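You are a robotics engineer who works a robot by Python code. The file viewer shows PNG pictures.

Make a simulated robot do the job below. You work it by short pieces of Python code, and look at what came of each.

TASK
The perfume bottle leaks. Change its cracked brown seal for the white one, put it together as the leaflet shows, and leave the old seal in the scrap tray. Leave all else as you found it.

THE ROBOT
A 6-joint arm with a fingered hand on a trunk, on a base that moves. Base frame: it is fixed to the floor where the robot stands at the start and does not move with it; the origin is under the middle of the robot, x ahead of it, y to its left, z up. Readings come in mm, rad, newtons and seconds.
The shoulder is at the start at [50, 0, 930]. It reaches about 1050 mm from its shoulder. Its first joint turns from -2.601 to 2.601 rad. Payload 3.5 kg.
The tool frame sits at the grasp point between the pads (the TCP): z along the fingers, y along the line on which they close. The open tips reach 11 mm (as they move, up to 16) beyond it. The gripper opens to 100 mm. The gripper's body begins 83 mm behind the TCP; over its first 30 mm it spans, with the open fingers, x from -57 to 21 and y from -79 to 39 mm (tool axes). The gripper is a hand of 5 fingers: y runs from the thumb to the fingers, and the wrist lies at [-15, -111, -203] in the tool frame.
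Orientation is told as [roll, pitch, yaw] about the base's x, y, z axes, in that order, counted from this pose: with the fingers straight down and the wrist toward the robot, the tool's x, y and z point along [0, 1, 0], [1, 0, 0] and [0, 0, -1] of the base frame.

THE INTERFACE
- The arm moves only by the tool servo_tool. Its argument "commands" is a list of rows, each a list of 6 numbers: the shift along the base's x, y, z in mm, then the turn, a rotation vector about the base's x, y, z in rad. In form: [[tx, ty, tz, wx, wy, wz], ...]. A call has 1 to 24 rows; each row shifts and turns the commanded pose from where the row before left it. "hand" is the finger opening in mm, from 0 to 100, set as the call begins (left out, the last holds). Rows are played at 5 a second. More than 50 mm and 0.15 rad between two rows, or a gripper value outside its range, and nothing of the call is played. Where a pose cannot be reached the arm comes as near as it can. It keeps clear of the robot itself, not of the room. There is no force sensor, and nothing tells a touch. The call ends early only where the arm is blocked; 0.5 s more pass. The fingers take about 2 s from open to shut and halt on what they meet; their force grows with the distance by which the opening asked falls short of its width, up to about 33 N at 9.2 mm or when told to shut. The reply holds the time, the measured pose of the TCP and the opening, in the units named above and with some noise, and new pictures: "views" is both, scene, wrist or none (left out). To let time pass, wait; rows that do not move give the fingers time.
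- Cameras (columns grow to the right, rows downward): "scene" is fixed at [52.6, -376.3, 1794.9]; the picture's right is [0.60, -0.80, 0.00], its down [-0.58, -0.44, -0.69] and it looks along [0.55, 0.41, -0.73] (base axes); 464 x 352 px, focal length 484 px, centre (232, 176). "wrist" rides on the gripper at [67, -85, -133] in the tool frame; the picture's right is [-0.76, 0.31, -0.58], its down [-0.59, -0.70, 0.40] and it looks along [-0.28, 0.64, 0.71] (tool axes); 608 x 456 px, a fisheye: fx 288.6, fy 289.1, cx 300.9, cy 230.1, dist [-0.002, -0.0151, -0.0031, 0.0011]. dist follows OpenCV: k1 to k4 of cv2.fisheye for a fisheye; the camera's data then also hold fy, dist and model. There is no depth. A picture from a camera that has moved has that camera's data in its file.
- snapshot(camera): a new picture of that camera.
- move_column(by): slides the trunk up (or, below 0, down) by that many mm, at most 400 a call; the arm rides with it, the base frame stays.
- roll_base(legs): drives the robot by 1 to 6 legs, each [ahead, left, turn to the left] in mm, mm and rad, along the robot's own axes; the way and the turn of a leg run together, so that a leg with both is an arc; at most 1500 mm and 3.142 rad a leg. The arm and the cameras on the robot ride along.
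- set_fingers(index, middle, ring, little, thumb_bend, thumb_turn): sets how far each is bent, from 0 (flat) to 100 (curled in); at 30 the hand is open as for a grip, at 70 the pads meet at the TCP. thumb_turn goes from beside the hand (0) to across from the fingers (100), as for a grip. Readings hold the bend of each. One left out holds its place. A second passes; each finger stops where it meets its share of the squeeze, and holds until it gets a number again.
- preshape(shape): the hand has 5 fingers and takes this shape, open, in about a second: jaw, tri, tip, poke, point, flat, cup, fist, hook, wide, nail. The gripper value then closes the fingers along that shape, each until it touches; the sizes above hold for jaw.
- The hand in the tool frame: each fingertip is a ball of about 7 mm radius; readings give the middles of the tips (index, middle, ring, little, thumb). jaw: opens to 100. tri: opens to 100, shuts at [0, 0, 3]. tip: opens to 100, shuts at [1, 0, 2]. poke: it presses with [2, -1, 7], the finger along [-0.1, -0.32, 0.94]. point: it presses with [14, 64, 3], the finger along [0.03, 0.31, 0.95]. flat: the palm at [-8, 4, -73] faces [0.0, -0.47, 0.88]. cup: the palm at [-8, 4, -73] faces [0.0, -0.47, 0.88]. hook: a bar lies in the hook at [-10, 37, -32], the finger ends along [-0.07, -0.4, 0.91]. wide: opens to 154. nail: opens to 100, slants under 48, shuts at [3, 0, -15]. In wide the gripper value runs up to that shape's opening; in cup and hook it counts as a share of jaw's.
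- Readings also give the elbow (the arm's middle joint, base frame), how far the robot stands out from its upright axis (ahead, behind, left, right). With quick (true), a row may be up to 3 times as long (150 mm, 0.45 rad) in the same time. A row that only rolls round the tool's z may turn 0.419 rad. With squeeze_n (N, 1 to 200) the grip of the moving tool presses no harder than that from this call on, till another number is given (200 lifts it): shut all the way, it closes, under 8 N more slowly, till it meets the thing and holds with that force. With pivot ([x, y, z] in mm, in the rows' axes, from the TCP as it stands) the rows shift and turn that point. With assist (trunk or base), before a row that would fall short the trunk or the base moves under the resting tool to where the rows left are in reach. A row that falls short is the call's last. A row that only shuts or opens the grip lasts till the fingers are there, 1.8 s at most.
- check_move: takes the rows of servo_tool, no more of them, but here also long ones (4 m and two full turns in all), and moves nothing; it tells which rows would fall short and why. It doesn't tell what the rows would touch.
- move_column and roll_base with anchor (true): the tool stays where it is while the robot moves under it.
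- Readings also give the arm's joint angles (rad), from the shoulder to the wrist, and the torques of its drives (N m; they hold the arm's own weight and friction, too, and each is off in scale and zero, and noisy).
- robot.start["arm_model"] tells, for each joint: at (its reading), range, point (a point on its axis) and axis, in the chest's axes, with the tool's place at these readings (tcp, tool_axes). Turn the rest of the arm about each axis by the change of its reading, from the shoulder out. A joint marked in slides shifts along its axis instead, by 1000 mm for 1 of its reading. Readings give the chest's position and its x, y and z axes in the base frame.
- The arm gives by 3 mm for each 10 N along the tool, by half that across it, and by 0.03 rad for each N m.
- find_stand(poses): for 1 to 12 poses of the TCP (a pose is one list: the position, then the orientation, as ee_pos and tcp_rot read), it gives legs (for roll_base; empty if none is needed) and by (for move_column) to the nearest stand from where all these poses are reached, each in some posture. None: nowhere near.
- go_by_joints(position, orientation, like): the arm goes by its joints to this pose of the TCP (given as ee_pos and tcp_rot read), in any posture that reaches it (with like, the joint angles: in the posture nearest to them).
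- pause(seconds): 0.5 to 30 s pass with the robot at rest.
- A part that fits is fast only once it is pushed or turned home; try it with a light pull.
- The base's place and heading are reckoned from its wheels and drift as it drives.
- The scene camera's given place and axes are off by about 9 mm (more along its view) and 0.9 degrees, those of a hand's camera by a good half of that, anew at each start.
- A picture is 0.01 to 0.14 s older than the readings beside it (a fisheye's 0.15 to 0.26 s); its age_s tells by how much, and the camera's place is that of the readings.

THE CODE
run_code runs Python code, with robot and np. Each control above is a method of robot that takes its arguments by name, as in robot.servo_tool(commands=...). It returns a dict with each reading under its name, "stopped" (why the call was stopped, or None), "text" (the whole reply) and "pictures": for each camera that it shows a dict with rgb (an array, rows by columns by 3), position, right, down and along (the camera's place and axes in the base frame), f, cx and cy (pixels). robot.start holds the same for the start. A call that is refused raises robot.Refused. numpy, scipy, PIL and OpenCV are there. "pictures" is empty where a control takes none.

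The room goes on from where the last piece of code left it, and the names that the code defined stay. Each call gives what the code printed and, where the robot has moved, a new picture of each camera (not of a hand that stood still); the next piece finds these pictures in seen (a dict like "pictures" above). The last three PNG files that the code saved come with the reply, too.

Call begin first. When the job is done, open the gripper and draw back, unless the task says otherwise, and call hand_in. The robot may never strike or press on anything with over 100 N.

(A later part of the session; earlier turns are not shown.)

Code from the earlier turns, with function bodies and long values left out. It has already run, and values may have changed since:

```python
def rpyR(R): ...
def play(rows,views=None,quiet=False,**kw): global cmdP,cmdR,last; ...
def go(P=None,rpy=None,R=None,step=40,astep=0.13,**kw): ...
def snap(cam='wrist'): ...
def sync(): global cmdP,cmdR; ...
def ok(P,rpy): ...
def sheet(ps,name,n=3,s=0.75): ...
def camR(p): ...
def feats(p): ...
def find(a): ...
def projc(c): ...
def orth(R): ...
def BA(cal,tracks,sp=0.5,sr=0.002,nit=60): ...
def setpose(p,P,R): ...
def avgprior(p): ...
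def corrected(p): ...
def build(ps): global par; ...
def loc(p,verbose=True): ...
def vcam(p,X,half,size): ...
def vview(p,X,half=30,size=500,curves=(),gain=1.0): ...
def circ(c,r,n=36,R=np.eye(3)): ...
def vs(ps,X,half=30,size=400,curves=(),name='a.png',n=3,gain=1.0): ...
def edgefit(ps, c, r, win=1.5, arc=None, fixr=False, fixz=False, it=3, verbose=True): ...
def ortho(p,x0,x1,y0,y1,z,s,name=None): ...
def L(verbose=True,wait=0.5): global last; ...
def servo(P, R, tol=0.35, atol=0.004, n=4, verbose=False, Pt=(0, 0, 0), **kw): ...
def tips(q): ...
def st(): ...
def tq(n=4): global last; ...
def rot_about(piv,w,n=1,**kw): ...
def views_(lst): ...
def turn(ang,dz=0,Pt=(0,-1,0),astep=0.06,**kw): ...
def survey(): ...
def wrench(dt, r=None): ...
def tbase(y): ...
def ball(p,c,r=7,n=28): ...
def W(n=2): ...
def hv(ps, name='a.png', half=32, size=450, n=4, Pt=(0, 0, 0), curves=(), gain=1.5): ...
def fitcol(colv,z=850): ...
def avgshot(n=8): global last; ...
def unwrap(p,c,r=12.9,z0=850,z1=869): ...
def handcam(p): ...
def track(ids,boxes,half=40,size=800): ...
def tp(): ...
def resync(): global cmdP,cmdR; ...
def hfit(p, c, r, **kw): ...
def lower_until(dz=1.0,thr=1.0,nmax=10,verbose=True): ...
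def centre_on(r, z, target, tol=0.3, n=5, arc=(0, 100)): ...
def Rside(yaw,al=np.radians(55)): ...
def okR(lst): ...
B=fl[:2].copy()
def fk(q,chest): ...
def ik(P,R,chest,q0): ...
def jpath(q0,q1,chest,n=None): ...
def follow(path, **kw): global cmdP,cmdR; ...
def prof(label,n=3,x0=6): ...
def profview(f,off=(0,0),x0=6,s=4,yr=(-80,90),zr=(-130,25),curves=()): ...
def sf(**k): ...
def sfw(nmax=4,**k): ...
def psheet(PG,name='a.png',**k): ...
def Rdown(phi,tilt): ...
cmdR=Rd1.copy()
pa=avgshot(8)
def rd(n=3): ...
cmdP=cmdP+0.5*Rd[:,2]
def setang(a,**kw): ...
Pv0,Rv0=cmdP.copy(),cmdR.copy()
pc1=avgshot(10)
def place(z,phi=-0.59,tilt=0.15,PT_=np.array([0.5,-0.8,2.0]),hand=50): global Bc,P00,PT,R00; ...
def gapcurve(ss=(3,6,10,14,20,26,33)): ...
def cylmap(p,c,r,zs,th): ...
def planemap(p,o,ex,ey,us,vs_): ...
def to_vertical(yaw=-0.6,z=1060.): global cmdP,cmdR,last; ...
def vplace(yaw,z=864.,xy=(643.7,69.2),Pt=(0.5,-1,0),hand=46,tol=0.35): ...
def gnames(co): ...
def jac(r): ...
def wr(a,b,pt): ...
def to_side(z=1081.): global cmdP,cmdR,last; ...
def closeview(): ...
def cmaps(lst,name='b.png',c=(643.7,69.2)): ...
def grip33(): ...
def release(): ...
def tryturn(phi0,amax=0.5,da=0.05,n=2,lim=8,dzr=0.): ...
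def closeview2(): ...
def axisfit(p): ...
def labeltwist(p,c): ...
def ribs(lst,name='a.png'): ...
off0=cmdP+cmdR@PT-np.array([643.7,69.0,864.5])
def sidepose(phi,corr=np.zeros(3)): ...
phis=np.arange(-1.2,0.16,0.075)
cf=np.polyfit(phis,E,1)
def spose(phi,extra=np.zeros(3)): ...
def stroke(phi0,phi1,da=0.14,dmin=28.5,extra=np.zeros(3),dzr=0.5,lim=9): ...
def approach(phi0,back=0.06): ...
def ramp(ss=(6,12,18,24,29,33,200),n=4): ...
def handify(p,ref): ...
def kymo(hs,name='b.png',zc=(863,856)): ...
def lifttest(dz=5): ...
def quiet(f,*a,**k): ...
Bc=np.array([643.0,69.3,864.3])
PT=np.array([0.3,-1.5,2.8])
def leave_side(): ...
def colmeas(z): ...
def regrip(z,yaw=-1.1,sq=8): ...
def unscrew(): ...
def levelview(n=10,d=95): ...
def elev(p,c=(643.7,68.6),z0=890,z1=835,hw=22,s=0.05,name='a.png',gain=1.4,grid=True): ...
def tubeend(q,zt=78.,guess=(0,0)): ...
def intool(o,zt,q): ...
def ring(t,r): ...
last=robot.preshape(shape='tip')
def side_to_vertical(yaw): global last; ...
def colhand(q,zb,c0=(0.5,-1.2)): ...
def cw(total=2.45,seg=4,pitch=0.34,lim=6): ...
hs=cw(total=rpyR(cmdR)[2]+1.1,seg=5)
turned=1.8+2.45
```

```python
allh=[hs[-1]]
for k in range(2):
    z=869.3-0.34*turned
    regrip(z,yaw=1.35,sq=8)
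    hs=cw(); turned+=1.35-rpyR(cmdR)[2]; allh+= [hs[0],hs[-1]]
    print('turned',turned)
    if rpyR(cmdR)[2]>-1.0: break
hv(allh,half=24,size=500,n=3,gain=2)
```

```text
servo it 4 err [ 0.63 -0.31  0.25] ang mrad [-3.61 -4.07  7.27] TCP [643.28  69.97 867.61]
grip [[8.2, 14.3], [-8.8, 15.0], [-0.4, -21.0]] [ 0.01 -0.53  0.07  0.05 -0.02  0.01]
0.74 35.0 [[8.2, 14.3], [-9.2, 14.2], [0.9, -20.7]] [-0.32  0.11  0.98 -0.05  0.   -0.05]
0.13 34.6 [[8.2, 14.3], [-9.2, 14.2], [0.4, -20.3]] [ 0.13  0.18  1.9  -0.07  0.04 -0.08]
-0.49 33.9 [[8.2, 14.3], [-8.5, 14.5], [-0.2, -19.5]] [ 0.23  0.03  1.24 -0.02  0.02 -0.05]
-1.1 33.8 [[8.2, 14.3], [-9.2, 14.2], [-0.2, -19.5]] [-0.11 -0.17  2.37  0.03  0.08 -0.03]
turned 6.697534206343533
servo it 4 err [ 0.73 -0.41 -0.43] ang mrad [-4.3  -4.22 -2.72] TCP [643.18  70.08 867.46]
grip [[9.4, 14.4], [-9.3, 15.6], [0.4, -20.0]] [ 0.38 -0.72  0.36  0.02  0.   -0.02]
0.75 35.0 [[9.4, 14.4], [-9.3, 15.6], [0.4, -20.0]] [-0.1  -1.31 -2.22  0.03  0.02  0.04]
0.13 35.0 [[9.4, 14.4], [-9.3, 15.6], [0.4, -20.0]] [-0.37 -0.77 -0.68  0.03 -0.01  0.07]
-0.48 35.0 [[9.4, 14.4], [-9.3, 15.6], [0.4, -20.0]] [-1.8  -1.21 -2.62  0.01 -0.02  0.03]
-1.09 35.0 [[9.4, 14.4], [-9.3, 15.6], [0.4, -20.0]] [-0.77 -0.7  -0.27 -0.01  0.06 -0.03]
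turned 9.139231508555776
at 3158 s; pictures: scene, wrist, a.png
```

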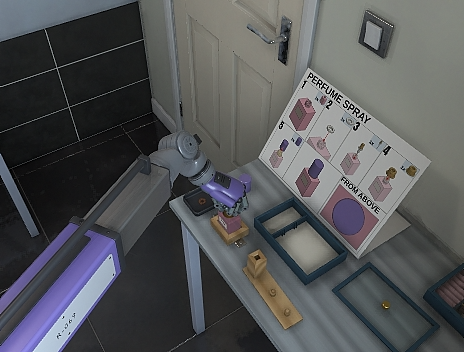

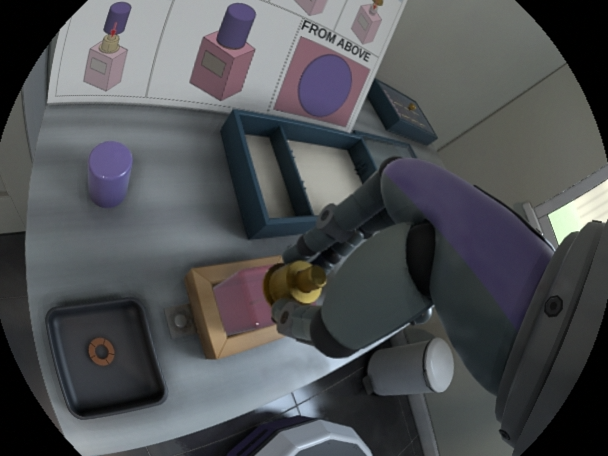

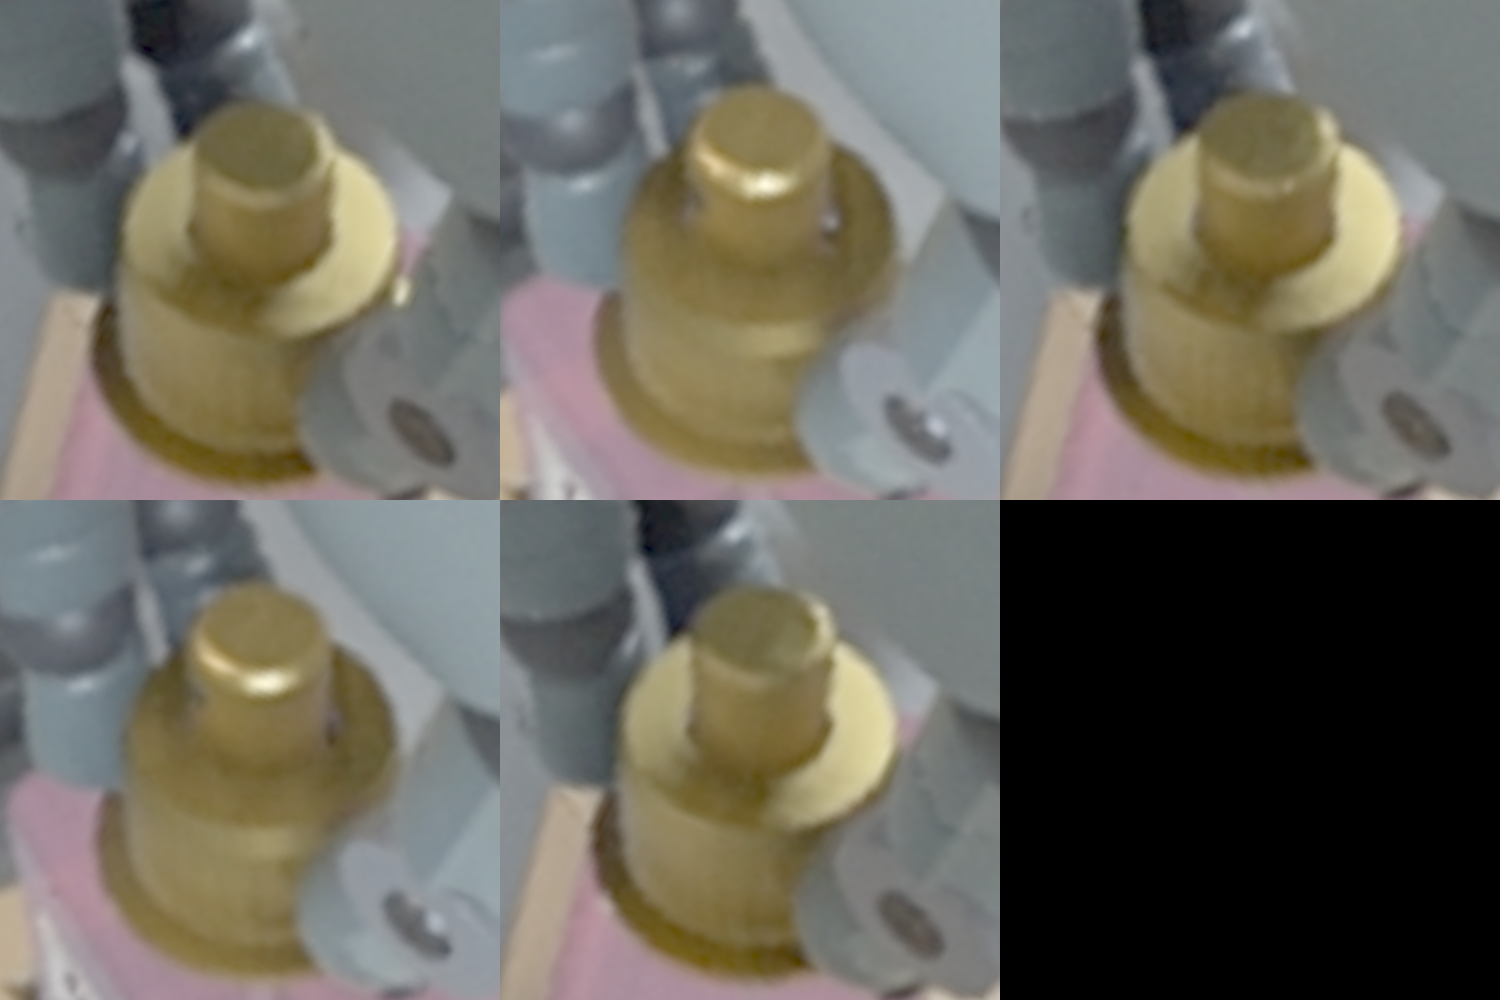

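```python
z=869.0-0.34*turned
regrip(z,yaw=1.35,sq=9)
hs=cw(); turned+=1.35-rpyR(cmdR)[2]; print('turned',turned)
play([[0]*6]*6,quiet=True,hand=46)
go(cmdP+[0,0,45],quiet=True,step=15,hand=60)
colv=survey(); fl,pt=fitcol(colv,z=852); print(fl,pt,pt[2]-fl[2])
vs(colv,[*B,862],half=30,size=450,n=4,gain=1.5)
```

```text
servo it 2 err [-0.15  0.01  0.29] ang mrad [ 3.46  0.48 -0.54] TCP [644.05  69.66 865.6 ]
grip [[9.6, 14.1], [-9.3, 13.9], [0.0, -21.0]] [-0.81 -1.11 -0.64  0.05  0.02 -0.02]
0.75 34.6 [[9.6, 14.1], [-9.3, 13.9], [-1.0, -20.6]] [-0.08 -0.25 -0.22 -0.03 -0.    0.  ]
0.13 33.7 [[9.6, 14.1], [-9.3, 13.9], [0.3, -19.7]] [-0.87 -0.59 -0.19  0.05 -0.02  0.07]
-0.48 35.1 [[9.6, 14.1], [-9.3, 13.9], [0.6, -21.1]] [-1.05 -0.7  -0.37  0.   -0.04  0.01]
-1.09 34.8 [[10.5, 13.6], [-9.3, 13.9], [0.6, -21.1]] [-0.39  0.4   0.92  0.03  0.03 -0.06]
turned 11.581353441629549
loc n 535 d [ 0.26 -0.1   0.87] TCP [597.75  37.51 917.98] rpy(mrad) [   0.5    1.6 -506. ] sd [0.13 0.15 0.28]
loc n 576 d [-0.48  0.13 -0.06] TCP [628.25   7.37 913.85] rpy(mrad) [ 2.  -4.3 -4.6] sd [0.09 0.11 0.18]
loc n 515 d [-0.16 -0.24 -0.89] TCP [658.35  46.84 919.88] rpy(mrad) [ 0.6 -1.  -6.7] sd [0.11 0.11 0.18]
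loc n 317 d [ 0.12 -0.9  -0.54] TCP [678.4   18.03 916.63] rpy(mrad) [ -2.8  -5.8 594.9] sd [0.1  0.14 0.19]
circle [643.31  68.98 852.69  16.9 ] n 132 mad 0.16
circle [642.98  69.35 884.23   6.3 ] n 131 mad 0.184
[643.31  68.98 852.69  16.9 ] [642.98  69.35 884.23   6.3 ] 31.54693231746012
at 3195 s; pictures: scene, wrist, a.png
```

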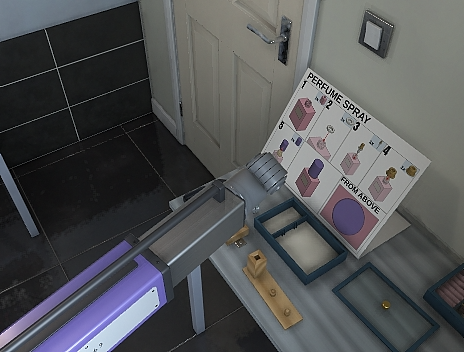

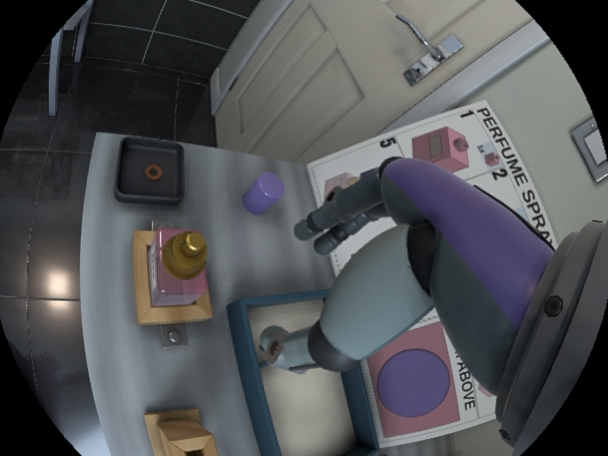

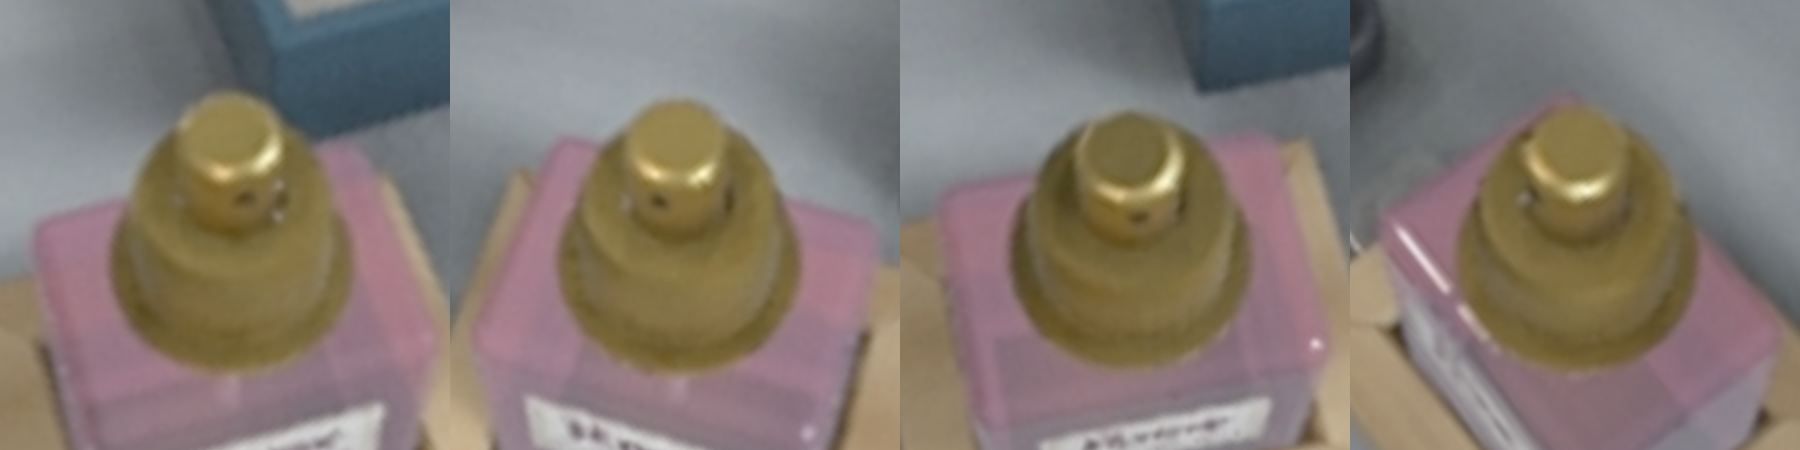

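```python
Bxy=np.array([643.3,68.9])
go([Bxy[0],Bxy[1],915],rpy=[0,0,1.35],quiet=True,hand=46)
vplace(1.35,z=865.3,xy=Bxy,tol=0.6)
play([[0]*6]*8,quiet=True,hand=0,squeeze_n=10)
print('grip',np.array(last['fingertips'])[[0,1,4],:2].tolist(),W(2).round(2))
hs=cw(seg=8); turned+=1.35-rpyR(cmdR)[2]; print('turned',turned)
hv(hs,half=24,size=400,n=3,gain=2)
```

```text
servo it 4 err [ 0.31  0.16 -0.48] ang mrad [-3.77  0.87 -4.05] TCP [643.7   69.61 865.78]
grip [[7.9, 14.5], [-9.5, 14.4], [-0.1, -21.4]] [ 0.51 -0.37  0.68  0.02  0.01 -0.04]
1.05 36.1 [[7.8, 14.4], [-9.6, 15.6], [-0.1, -21.1]] [-0.04 -0.39  0.99  0.   -0.02 -0.06]
0.75 35.7 [[7.8, 14.4], [-8.1, 15.6], [0.3, -20.7]] [-0.17 -0.3   1.28 -0.02  0.01 -0.02]
0.44 35.1 [[7.8, 14.4], [-8.1, 15.6], [-0.1, -20.1]] [ 0.07  0.33  0.94 -0.06  0.   -0.02]
0.13 34.3 [[7.8, 14.4], [-8.6, 13.8], [1.1, -20.2]] [-0.05 -0.09  1.82 -0.    0.01 -0.02]
-0.17 34.3 [[8.9, 15.0], [-9.4, 15.0], [-0.1, -19.3]] [-0.09  0.27  1.85 -0.05  0.04 -0.01]
-0.48 33.8 [[9.4, 14.0], [-8.2, 14.3], [0.9, -19.6]] [ 0.11  0.07  1.04 -0.02  0.   -0.03]
-0.78 34.8 [[8.8, 15.1], [-9.4, 15.3], [0.0, -19.6]] [-0.44  0.01  0.79 -0.01 -0.   -0.07]
-1.09 34.8 [[8.8, 15.1], [-9.4, 15.3], [0.0, -19.6]] [-0.63  0.05  1.87  0.01  0.08 -0.04]
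turned 14.022163367871952
at 3227 s; pictures: scene, wrist, a.png
```

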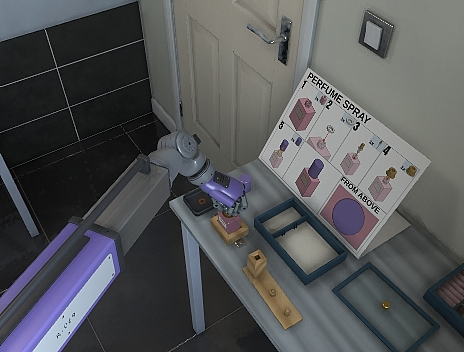

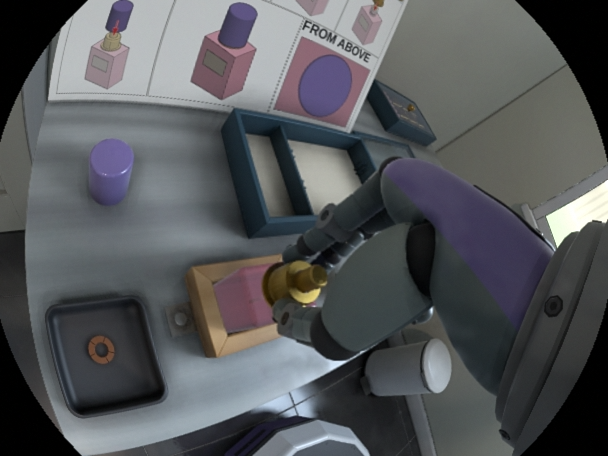

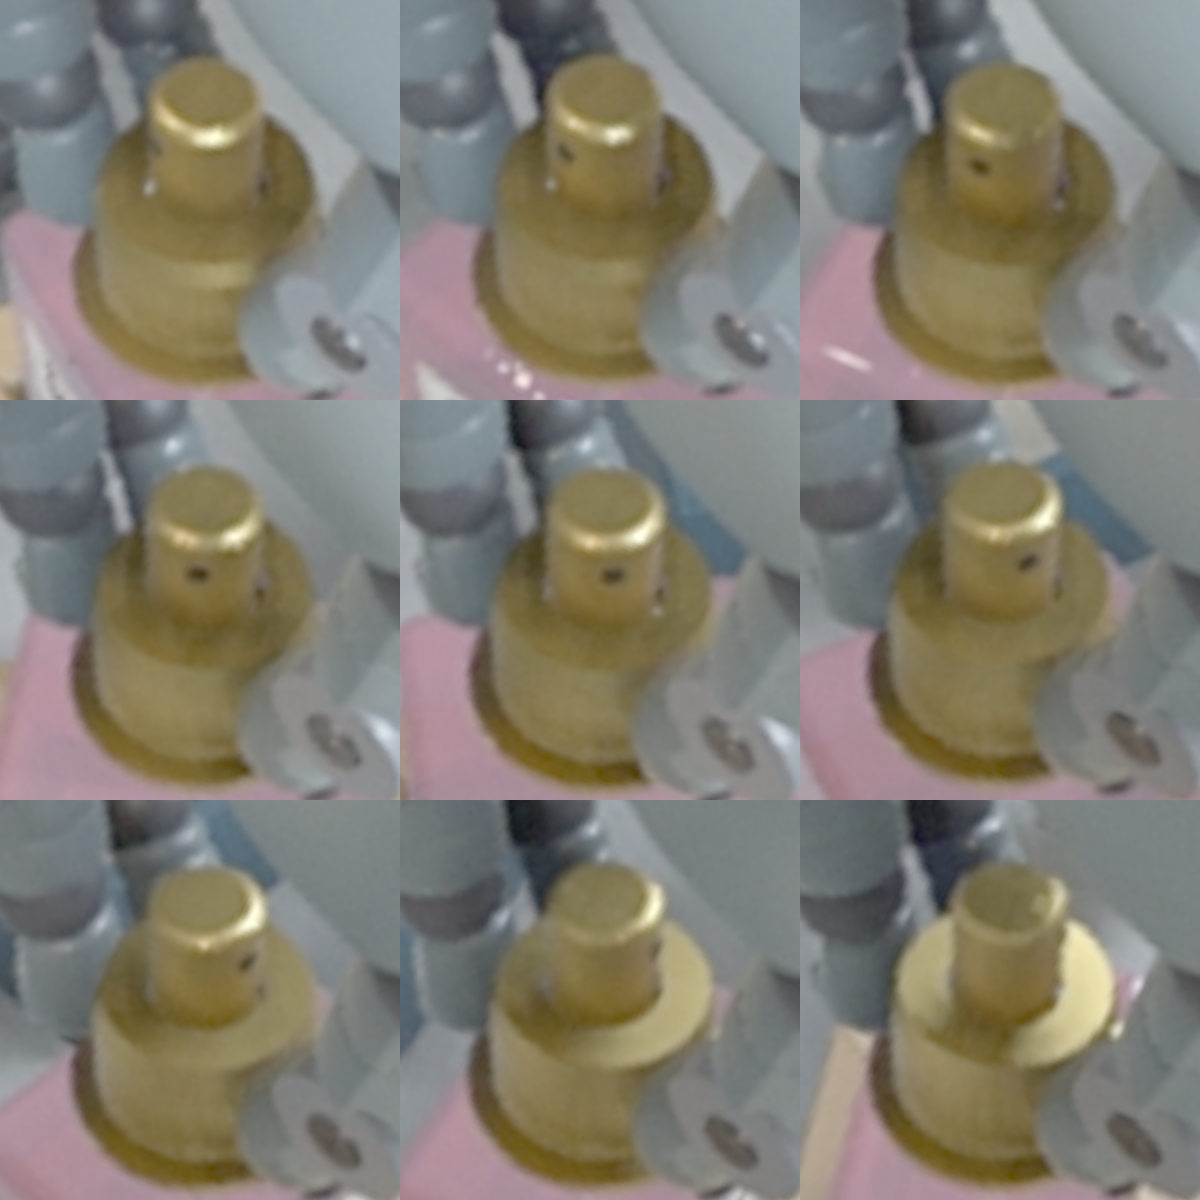

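```python
def cw(total=2.45,seg=10,pitch=0.34,lim=5,mlim=0.16):
    hs=[snap()]
    for i in range(seg):
        turn(-total/seg,dz=-pitch*total/seg,Pt=(0.5,-1,0),astep=0.07,quiet=True)
        w=W(3); T=np.array(last['fingertips']); hs.append(snap())
        d=(T[0,1]+T[1,1])/2-T[4,1]
        print(round(rpyR(cmdR)[2],2),d.round(1),T[[0,1,4],:2].tolist(),w.round(2))
        if np.linalg.norm(w[:3])>lim or d<31 or abs(w[5])>mlim or abs(T[4,0])>4: print('halt'); break
    return hs
regrip(864.5,yaw=1.35,sq=10)
hs=cw(); turned+=1.35-rpyR(cmdR)[2]; print('turned',turned)
hv(hs,half=24,size=400,n=4,gain=2)
```

```text
servo it 4 err [-0.26 -0.13  0.55] ang mrad [ 1.1  -1.31  4.33] TCP [644.27  69.89 863.95]
grip [[9.4, 14.2], [-9.4, 15.1], [0.3, -20.6]] [ 0.05  0.09  0.05  0.01  0.01 -0.07]
1.11 34.2 [[9.4, 14.2], [-9.4, 15.1], [0.0, -19.6]] [ 0.01 -0.24  1.47  0.    0.   -0.  ]
0.86 33.9 [[9.8, 13.9], [-9.4, 15.1], [0.9, -19.4]] [-0.47  0.42 -0.08 -0.   -0.01 -0.02]
0.62 35.6 [[9.1, 15.2], [-9.4, 15.1], [0.1, -20.4]] [-0.24 -0.38  0.7  -0.01 -0.01  0.04]
0.37 34.8 [[8.8, 13.8], [-9.4, 15.1], [0.1, -20.4]] [-0.59 -0.49  0.27  0.01  0.02 -0.03]
0.13 33.6 [[8.8, 13.8], [-9.4, 15.1], [0.1, -19.2]] [-0.29 -0.03  0.51 -0.02 -0.   -0.03]
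-0.12 33.6 [[8.8, 13.8], [-9.4, 15.1], [0.1, -19.2]] [-1.04 -0.26 -0.26 -0.    0.01  0.03]
-0.36 33.6 [[8.8, 13.8], [-9.4, 15.1], [0.1, -19.2]] [-1.06 -0.34 -0.09 -0.01  0.01 -0.04]
-0.61 34.5 [[10.3, 14.8], [-9.7, 14.0], [1.1, -20.1]] [-0.5  -0.19  0.54 -0.   -0.01 -0.03]
-0.85 35.2 [[10.3, 14.8], [-9.6, 15.1], [0.7, -20.2]] [-0.5   0.12  1.78 -0.   -0.01  0.04]
-1.1 35.0 [[9.1, 14.6], [-9.6, 15.1], [0.7, -20.2]] [-0.44  0.3   2.15  0.01  0.06 -0.09]
turned 16.4712961770327
at 3270 s; pictures: scene, wrist, a.png
```

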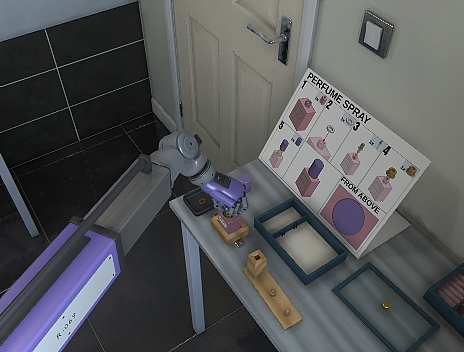

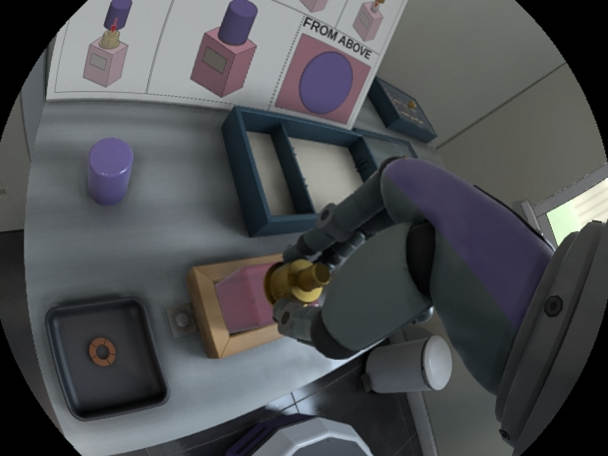

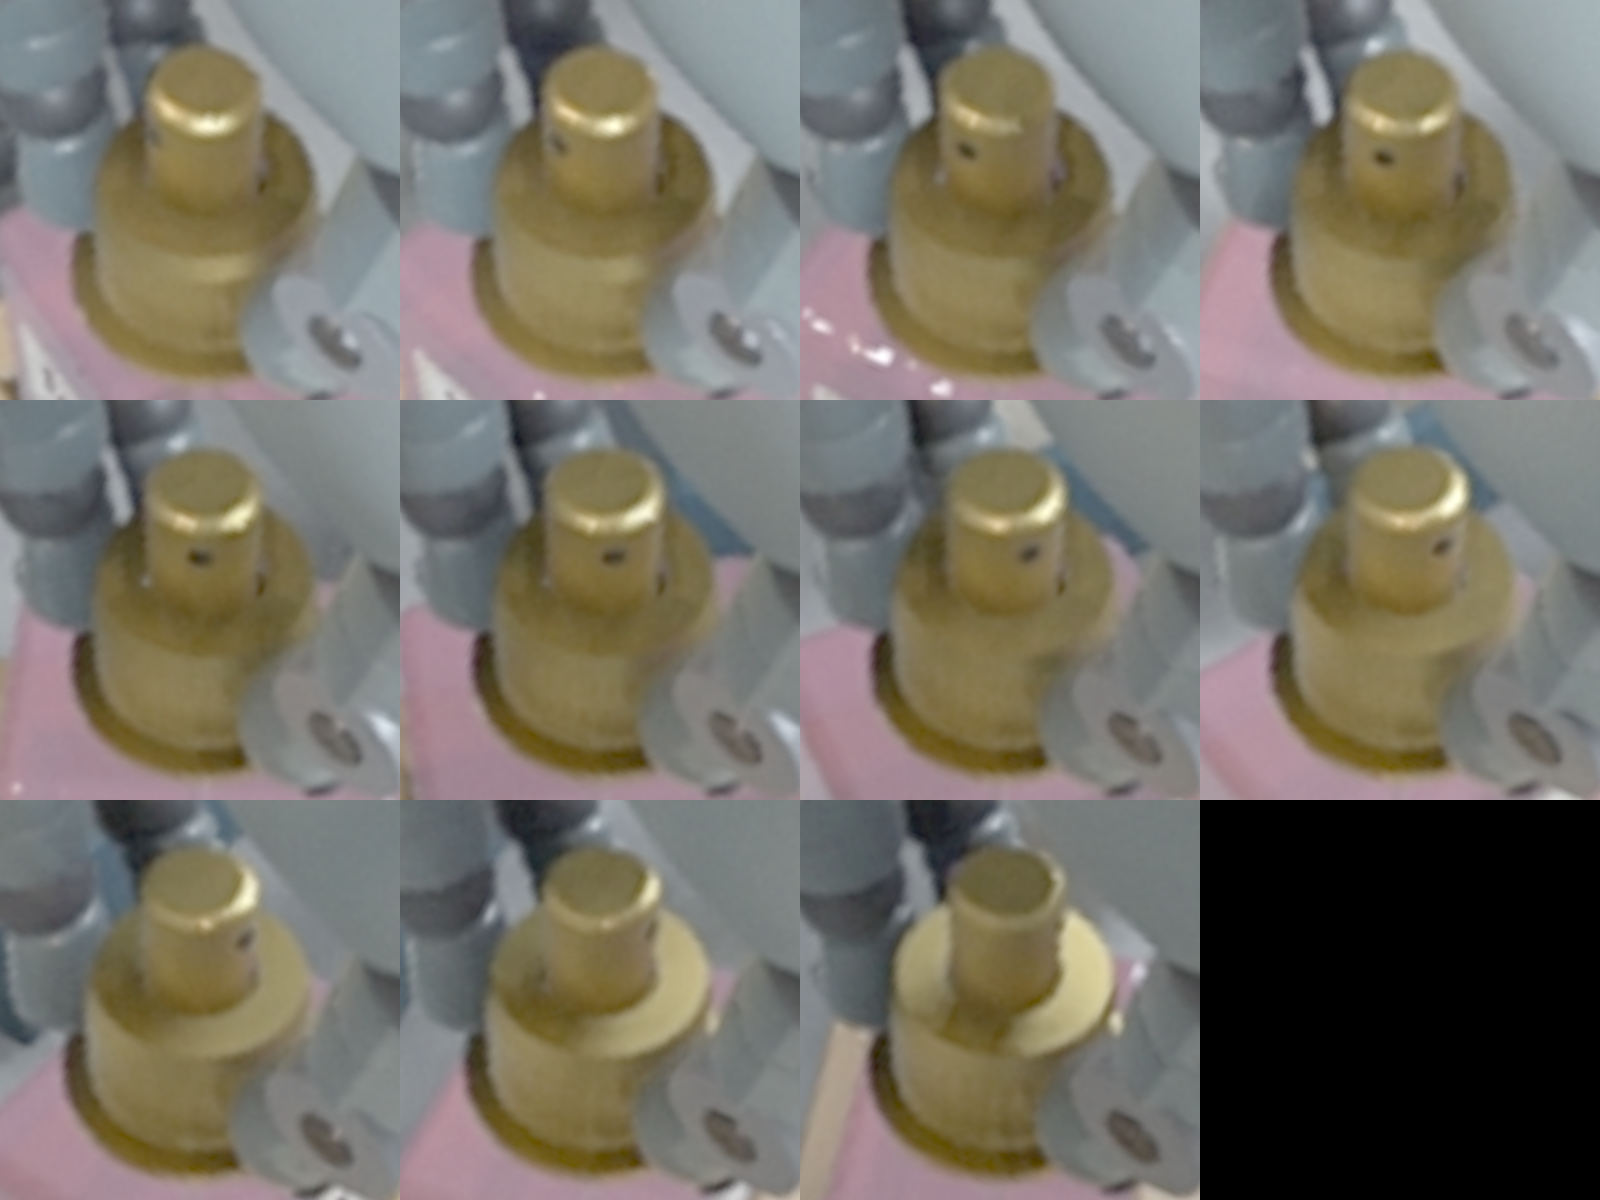

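```python
regrip(864.0,yaw=1.35,sq=10)
hs=cw(seg=12); turned+=1.35-rpyR(cmdR)[2]; print('turned',turned)
hv(hs,half=24,size=400,n=5,gain=2)
```

```text
servo it 4 err [ 0.6  -0.54 -0.04] ang mrad [-4.69 -1.03  7.3 ] TCP [643.41  70.3  864.04]
grip [[8.0, 14.5], [-10.0, 14.5], [0.6, -20.6]] [ 0.59 -0.52  0.49 -0.01  0.01 -0.06]
1.15 35.1 [[8.0, 14.5], [-10.0, 14.5], [0.6, -20.6]] [ 0.11 -1.24  0.35  0.02  0.01 -0.01]
0.95 36.4 [[8.0, 14.5], [-10.0, 14.5], [1.2, -21.9]] [-1.11 -0.87 -0.33 -0.02  0.01 -0.06]
0.74 36.4 [[8.0, 14.5], [-10.0, 14.5], [0.0, -21.9]] [-0.79 -0.26 -0.11 -0.05  0.01 -0.05]
0.54 35.0 [[8.2, 14.5], [-10.0, 14.5], [-0.5, -20.5]] [-0.16 -0.66 -0.01  0.   -0.01 -0.04]
0.33 35.0 [[8.3, 14.6], [-10.0, 14.5], [-0.4, -20.4]] [-0.27 -0.13  0.39 -0.01  0.02  0.03]
0.13 35.0 [[8.3, 14.8], [-10.0, 14.5], [-0.4, -20.4]] [-0.44 -0.5   0.4  -0.01 -0.    0.  ]
-0.07 35.2 [[7.8, 14.6], [-10.0, 14.5], [0.0, -20.6]] [-0.26 -0.14  0.44 -0.02  0.03 -0.03]
-0.28 35.3 [[7.3, 14.9], [-10.0, 14.5], [0.0, -20.6]] [-0.8  -0.32 -0.07  0.01  0.01 -0.01]
-0.48 34.0 [[7.7, 13.8], [-8.2, 14.1], [0.4, -20.0]] [-0.04  0.23  1.54 -0.    0.01 -0.06]
-0.69 34.2 [[7.5, 14.3], [-9.0, 14.2], [0.4, -20.0]] [-1.37 -0.14  0.09 -0.02 -0.01 -0.05]
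-0.89 34.3 [[7.8, 13.7], [-9.0, 14.2], [-0.2, -20.4]] [-0.87  0.21  1.69 -0.   -0.03 -0.12]
-1.1 34.4 [[8.0, 14.9], [-8.1, 14.1], [0.1, -19.9]] [ 0.08  0.46  1.71  0.02  0.06 -0.07]
turned 18.916737619967407
at 3317 s; pictures: scene, wrist, a.png
```

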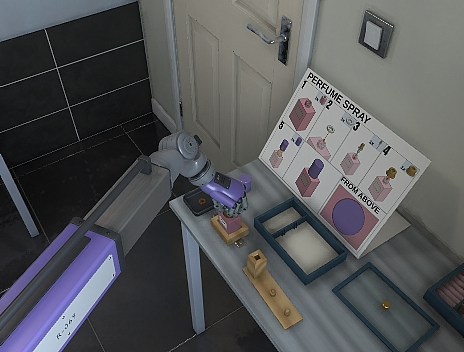

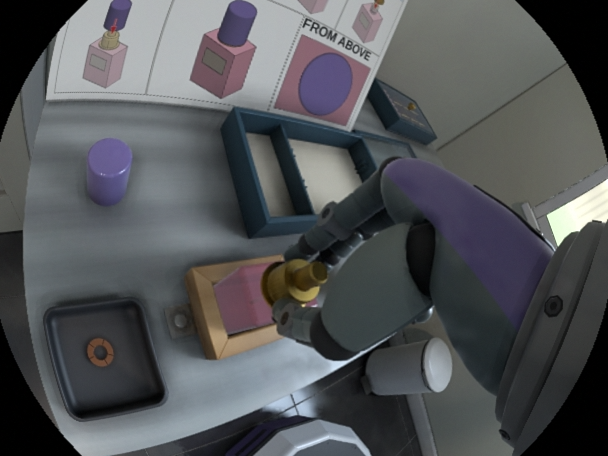

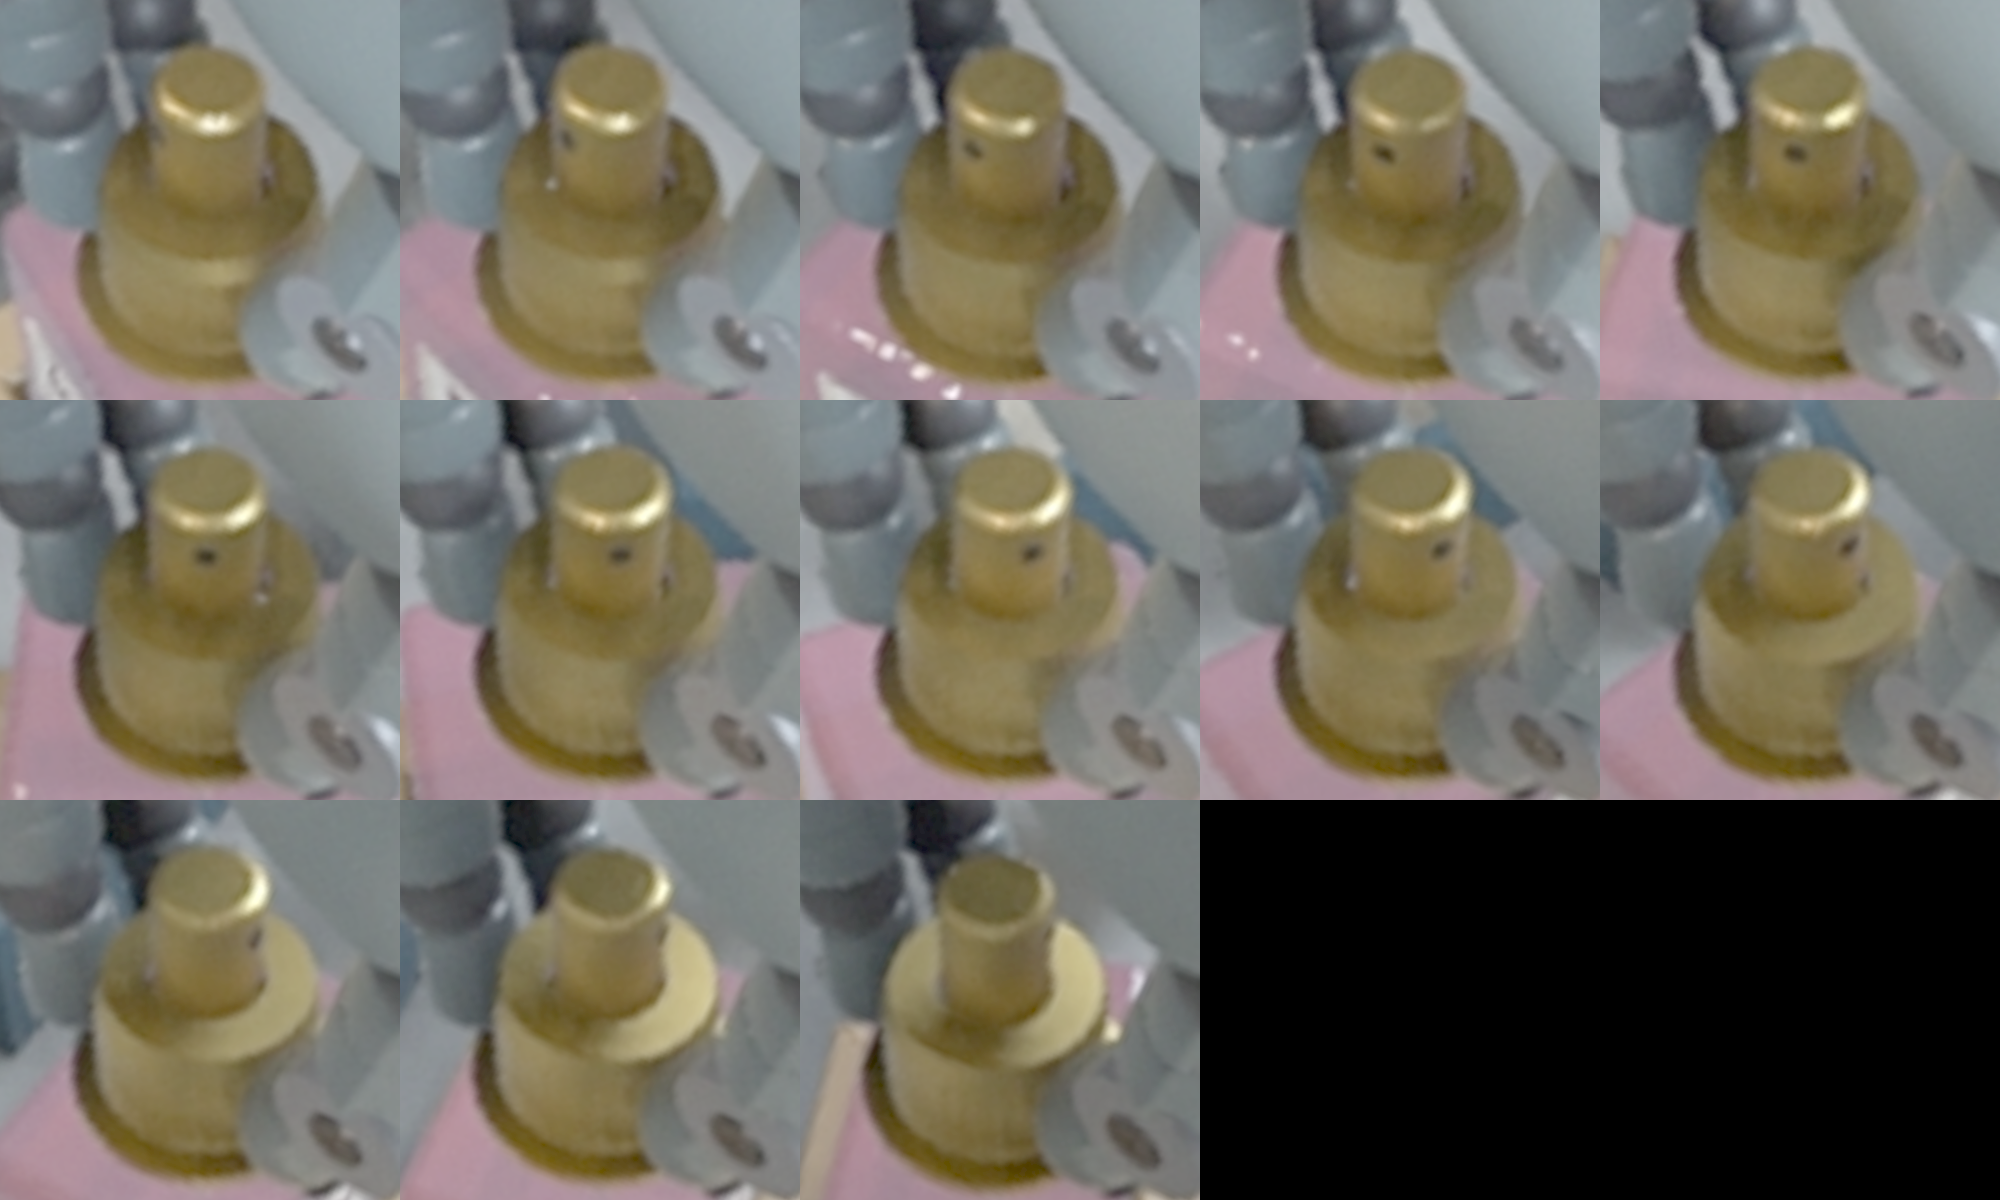

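```python
play([[0]*6]*6,quiet=True,hand=46)
go(cmdP+[0,0,45],quiet=True,step=15,hand=60)
colv=survey(); fl,pt=fitcol(colv,z=850); print(fl,pt,pt[2]-fl[2])
vs(colv,[*B,862],half=30,size=450,n=4,gain=1.5)
```

```text
loc n 568 d [ 0.3  -0.98 -0.06] TCP [597.35  37.54 921.25] rpy(mrad) [  -1.1   -2.2 -507.6] sd [0.12 0.14 0.22]
loc n 585 d [-0.32  0.01 -0.99] TCP [627.92   5.61 915.88] rpy(mrad) [-4.6 -2.2 -5.8] sd [0.09 0.12 0.18]
loc n 470 d [ 0.76  0.55 -0.67] TCP [656.09  47.33 921.15] rpy(mrad) [-4.8 -1.8 -7.3] sd [0.11 0.13 0.19]
loc n 310 d [ 0.26 -0.16 -0.57] TCP [677.    16.65 920.05] rpy(mrad) [  2.    0.8 589. ] sd [0.11 0.14 0.2 ]
circle [643.25  69.08 850.64  16.9 ] n 132 mad 0.176
circle [643.05  69.31 883.84   6.3 ] n 132 mad 0.254
[643.25  69.08 850.64  16.9 ] [643.05  69.31 883.84   6.3 ] 33.19856188017593
at 3328 s; pictures: scene, wrist, a.png
```

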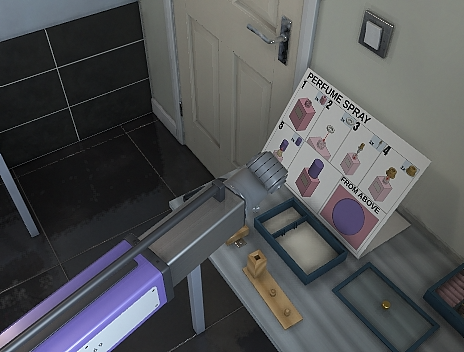

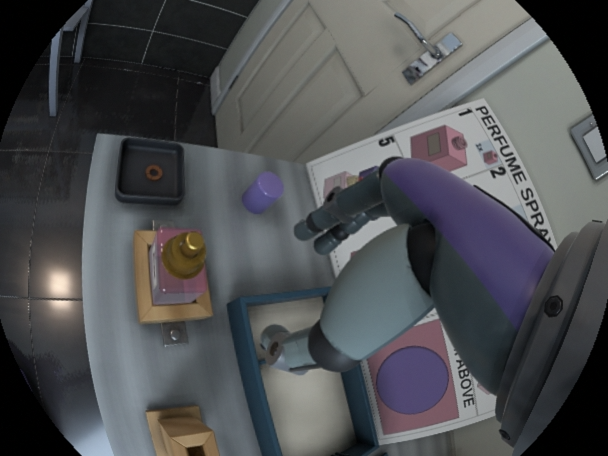

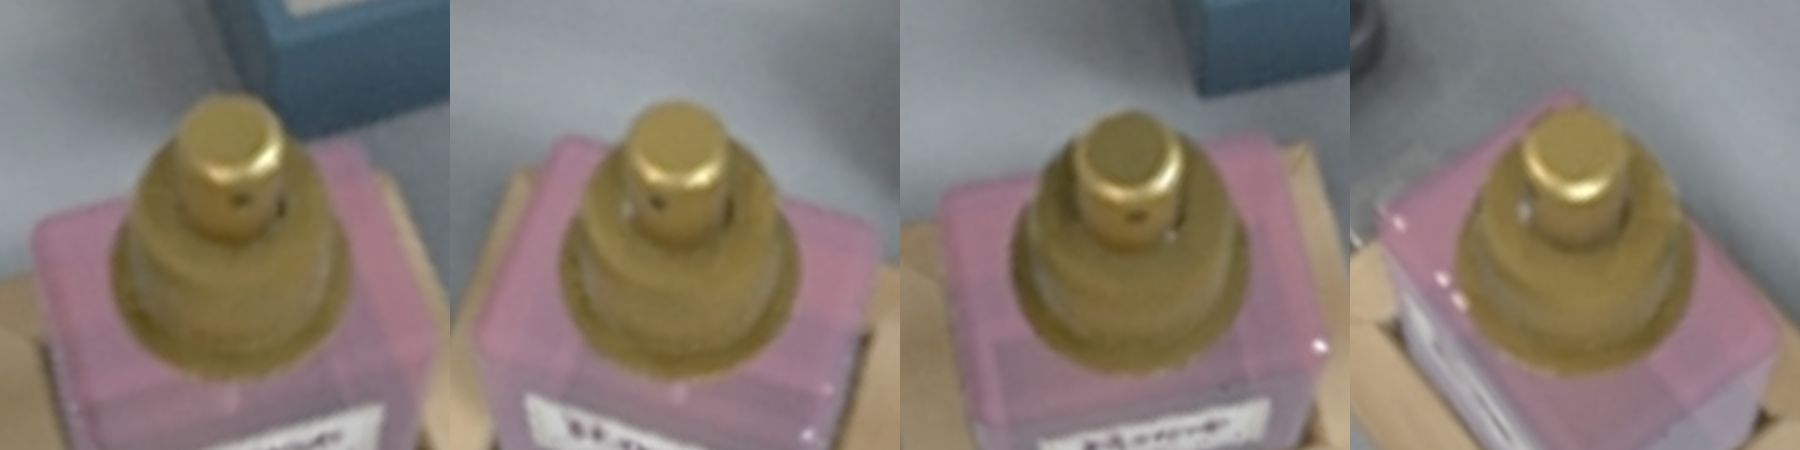

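```python
go([Bxy[0],Bxy[1],915],rpy=[0,0,1.35],quiet=True,hand=46)
vplace(1.35,z=863.8,xy=Bxy,tol=0.6)
play([[0]*6]*8,quiet=True,hand=0,squeeze_n=11)
print('grip',np.array(last['fingertips'])[[0,1,4],:2].tolist(),W(2).round(2))
hs=cw(total=1.2,seg=8,lim=4); turned+=1.35-rpyR(cmdR)[2]; print('turned',turned)
hv(hs,half=24,size=400,n=5,gain=2)
```

```text
servo it 2 err [ 0.12 -0.27  0.13] ang mrad [ 1.47 -1.98 -1.66] TCP [643.88  70.03 863.67]
grip [[9.0, 15.3], [-8.3, 14.9], [-0.5, -19.1]] [ 0.15  0.18  1.95  0.01  0.01 -0.01]
1.21 33.4 [[8.9, 15.0], [-9.8, 14.5], [0.9, -18.7]] [ 0.37 -0.02  0.28  0.    0.03 -0.11]
1.06 33.1 [[8.0, 14.5], [-9.8, 14.5], [-1.2, -18.6]] [ 0.75 -0.07  2.54  0.    0.03 -0.19]
halt
turned 19.206884650035782
at 3343 s; pictures: scene, wrist, a.png
```

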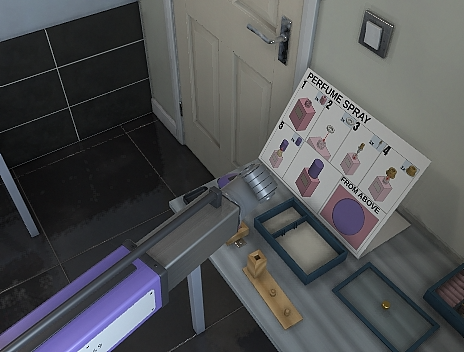

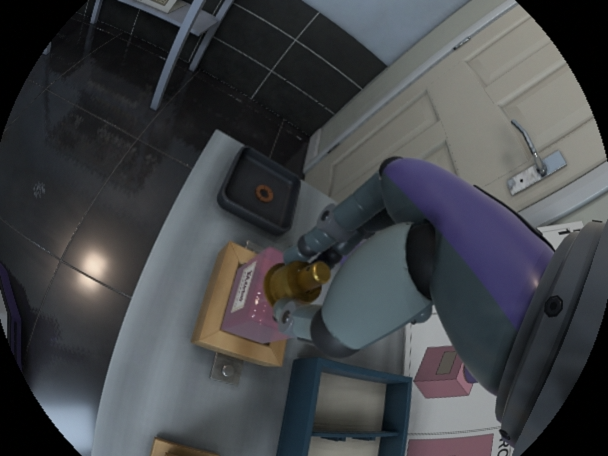

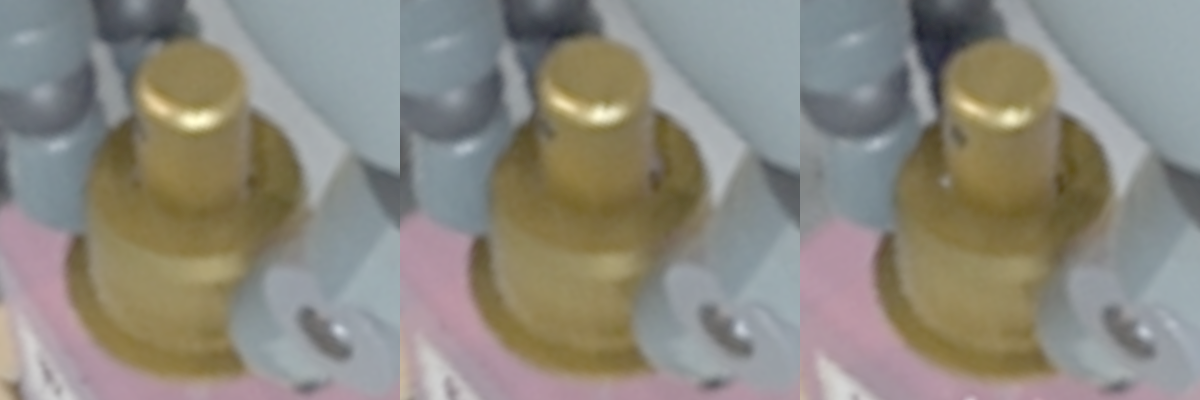

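```python
print(Pv0,Rv0,off0,cf,phis,Bc,PT)
turn(0.06,Pt=(0.5,-1,0),quiet=True)
play([[0]*6]*6,quiet=True,hand=46)
go(cmdP+[0,0,50],quiet=True,step=15,hand=60)
```

```text
[642.83  70.68 921.7 ] [[-0.13  0.55  0.82]
 [ 0.08  0.83 -0.55]
 [-0.99 -0.   -0.16]] [ 1.23  0.56 -1.63] [[ 0.9  -0.13 -0.6 ]
 [ 1.87 -1.02 -0.37]] [-1.2  -1.12 -1.05 -0.98 -0.9  -0.83 -0.75 -0.68 -0.6  -0.53 -0.45 -0.38 -0.3  -0.23 -0.15 -0.08 -0.    0.07  0.15] [643.   69.3 864.3] [ 0.3 -1.5  2.8]
at 3347 s; pictures: scene, wrist
```

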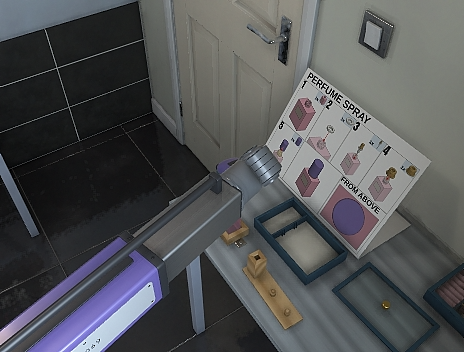

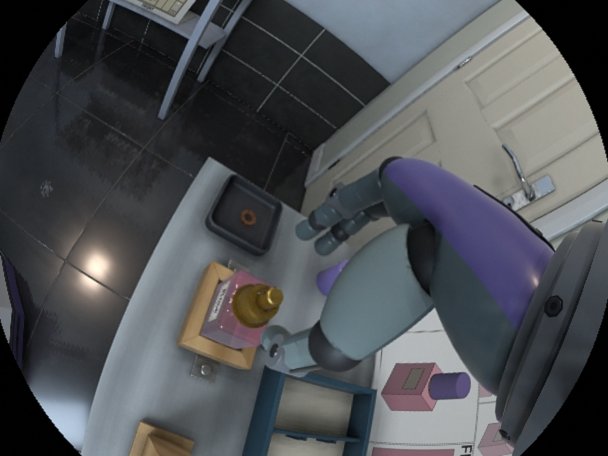

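```python
go([660,70,1060],rpy=[0,0,-0.3],quiet=True)
last=robot.preshape(shape='tip')
to_side()
go([700,65,975],R=Rdown(-0.35,0.15),hand=60,quiet=True)
pn0=closeview2()
vs([pa,pc1,pn0],[643.3,69,860],half=32,size=600,n=3,gain=1.5)
ribs([pa,pc1,pn0],name='b.png')
```

```text
None [653.7, 69.1, 1081.0] [0.045, 1.573, 0.0, 0.014, -1.784, 0.602, 0.265]
servo it 1 err [-0.23  0.65  0.69] ang mrad [0.32 1.21 0.21] TCP [729.4   61.4  939.36]
noise 2.7811952588050746
loc n 416 d [ 0.27 -1.29 -1.7 ] TCP [729.37  61.28 939.35] rpy(mrad) [-1418.9     0.2   979.7] sd [0.14 0.25 0.33]
1 [644.29  69.1 ] twist [ -0.27 834.8 ] N 28 [np.float64(-2.24), np.float64(-2.16), np.float64(4.44)]
2 [643.63  68.79] twist [  3.24 835.  ] N 29 [np.float64(-1.86), np.float64(-2.08), np.float64(-4.24)]
3 [642.93  68.68] twist [  0.29 835.  ] N 36 [np.float64(5.87), np.float64(4.13), np.float64(3.15)]
at 3365 s; pictures: scene, wrist, a.png, b.png
```

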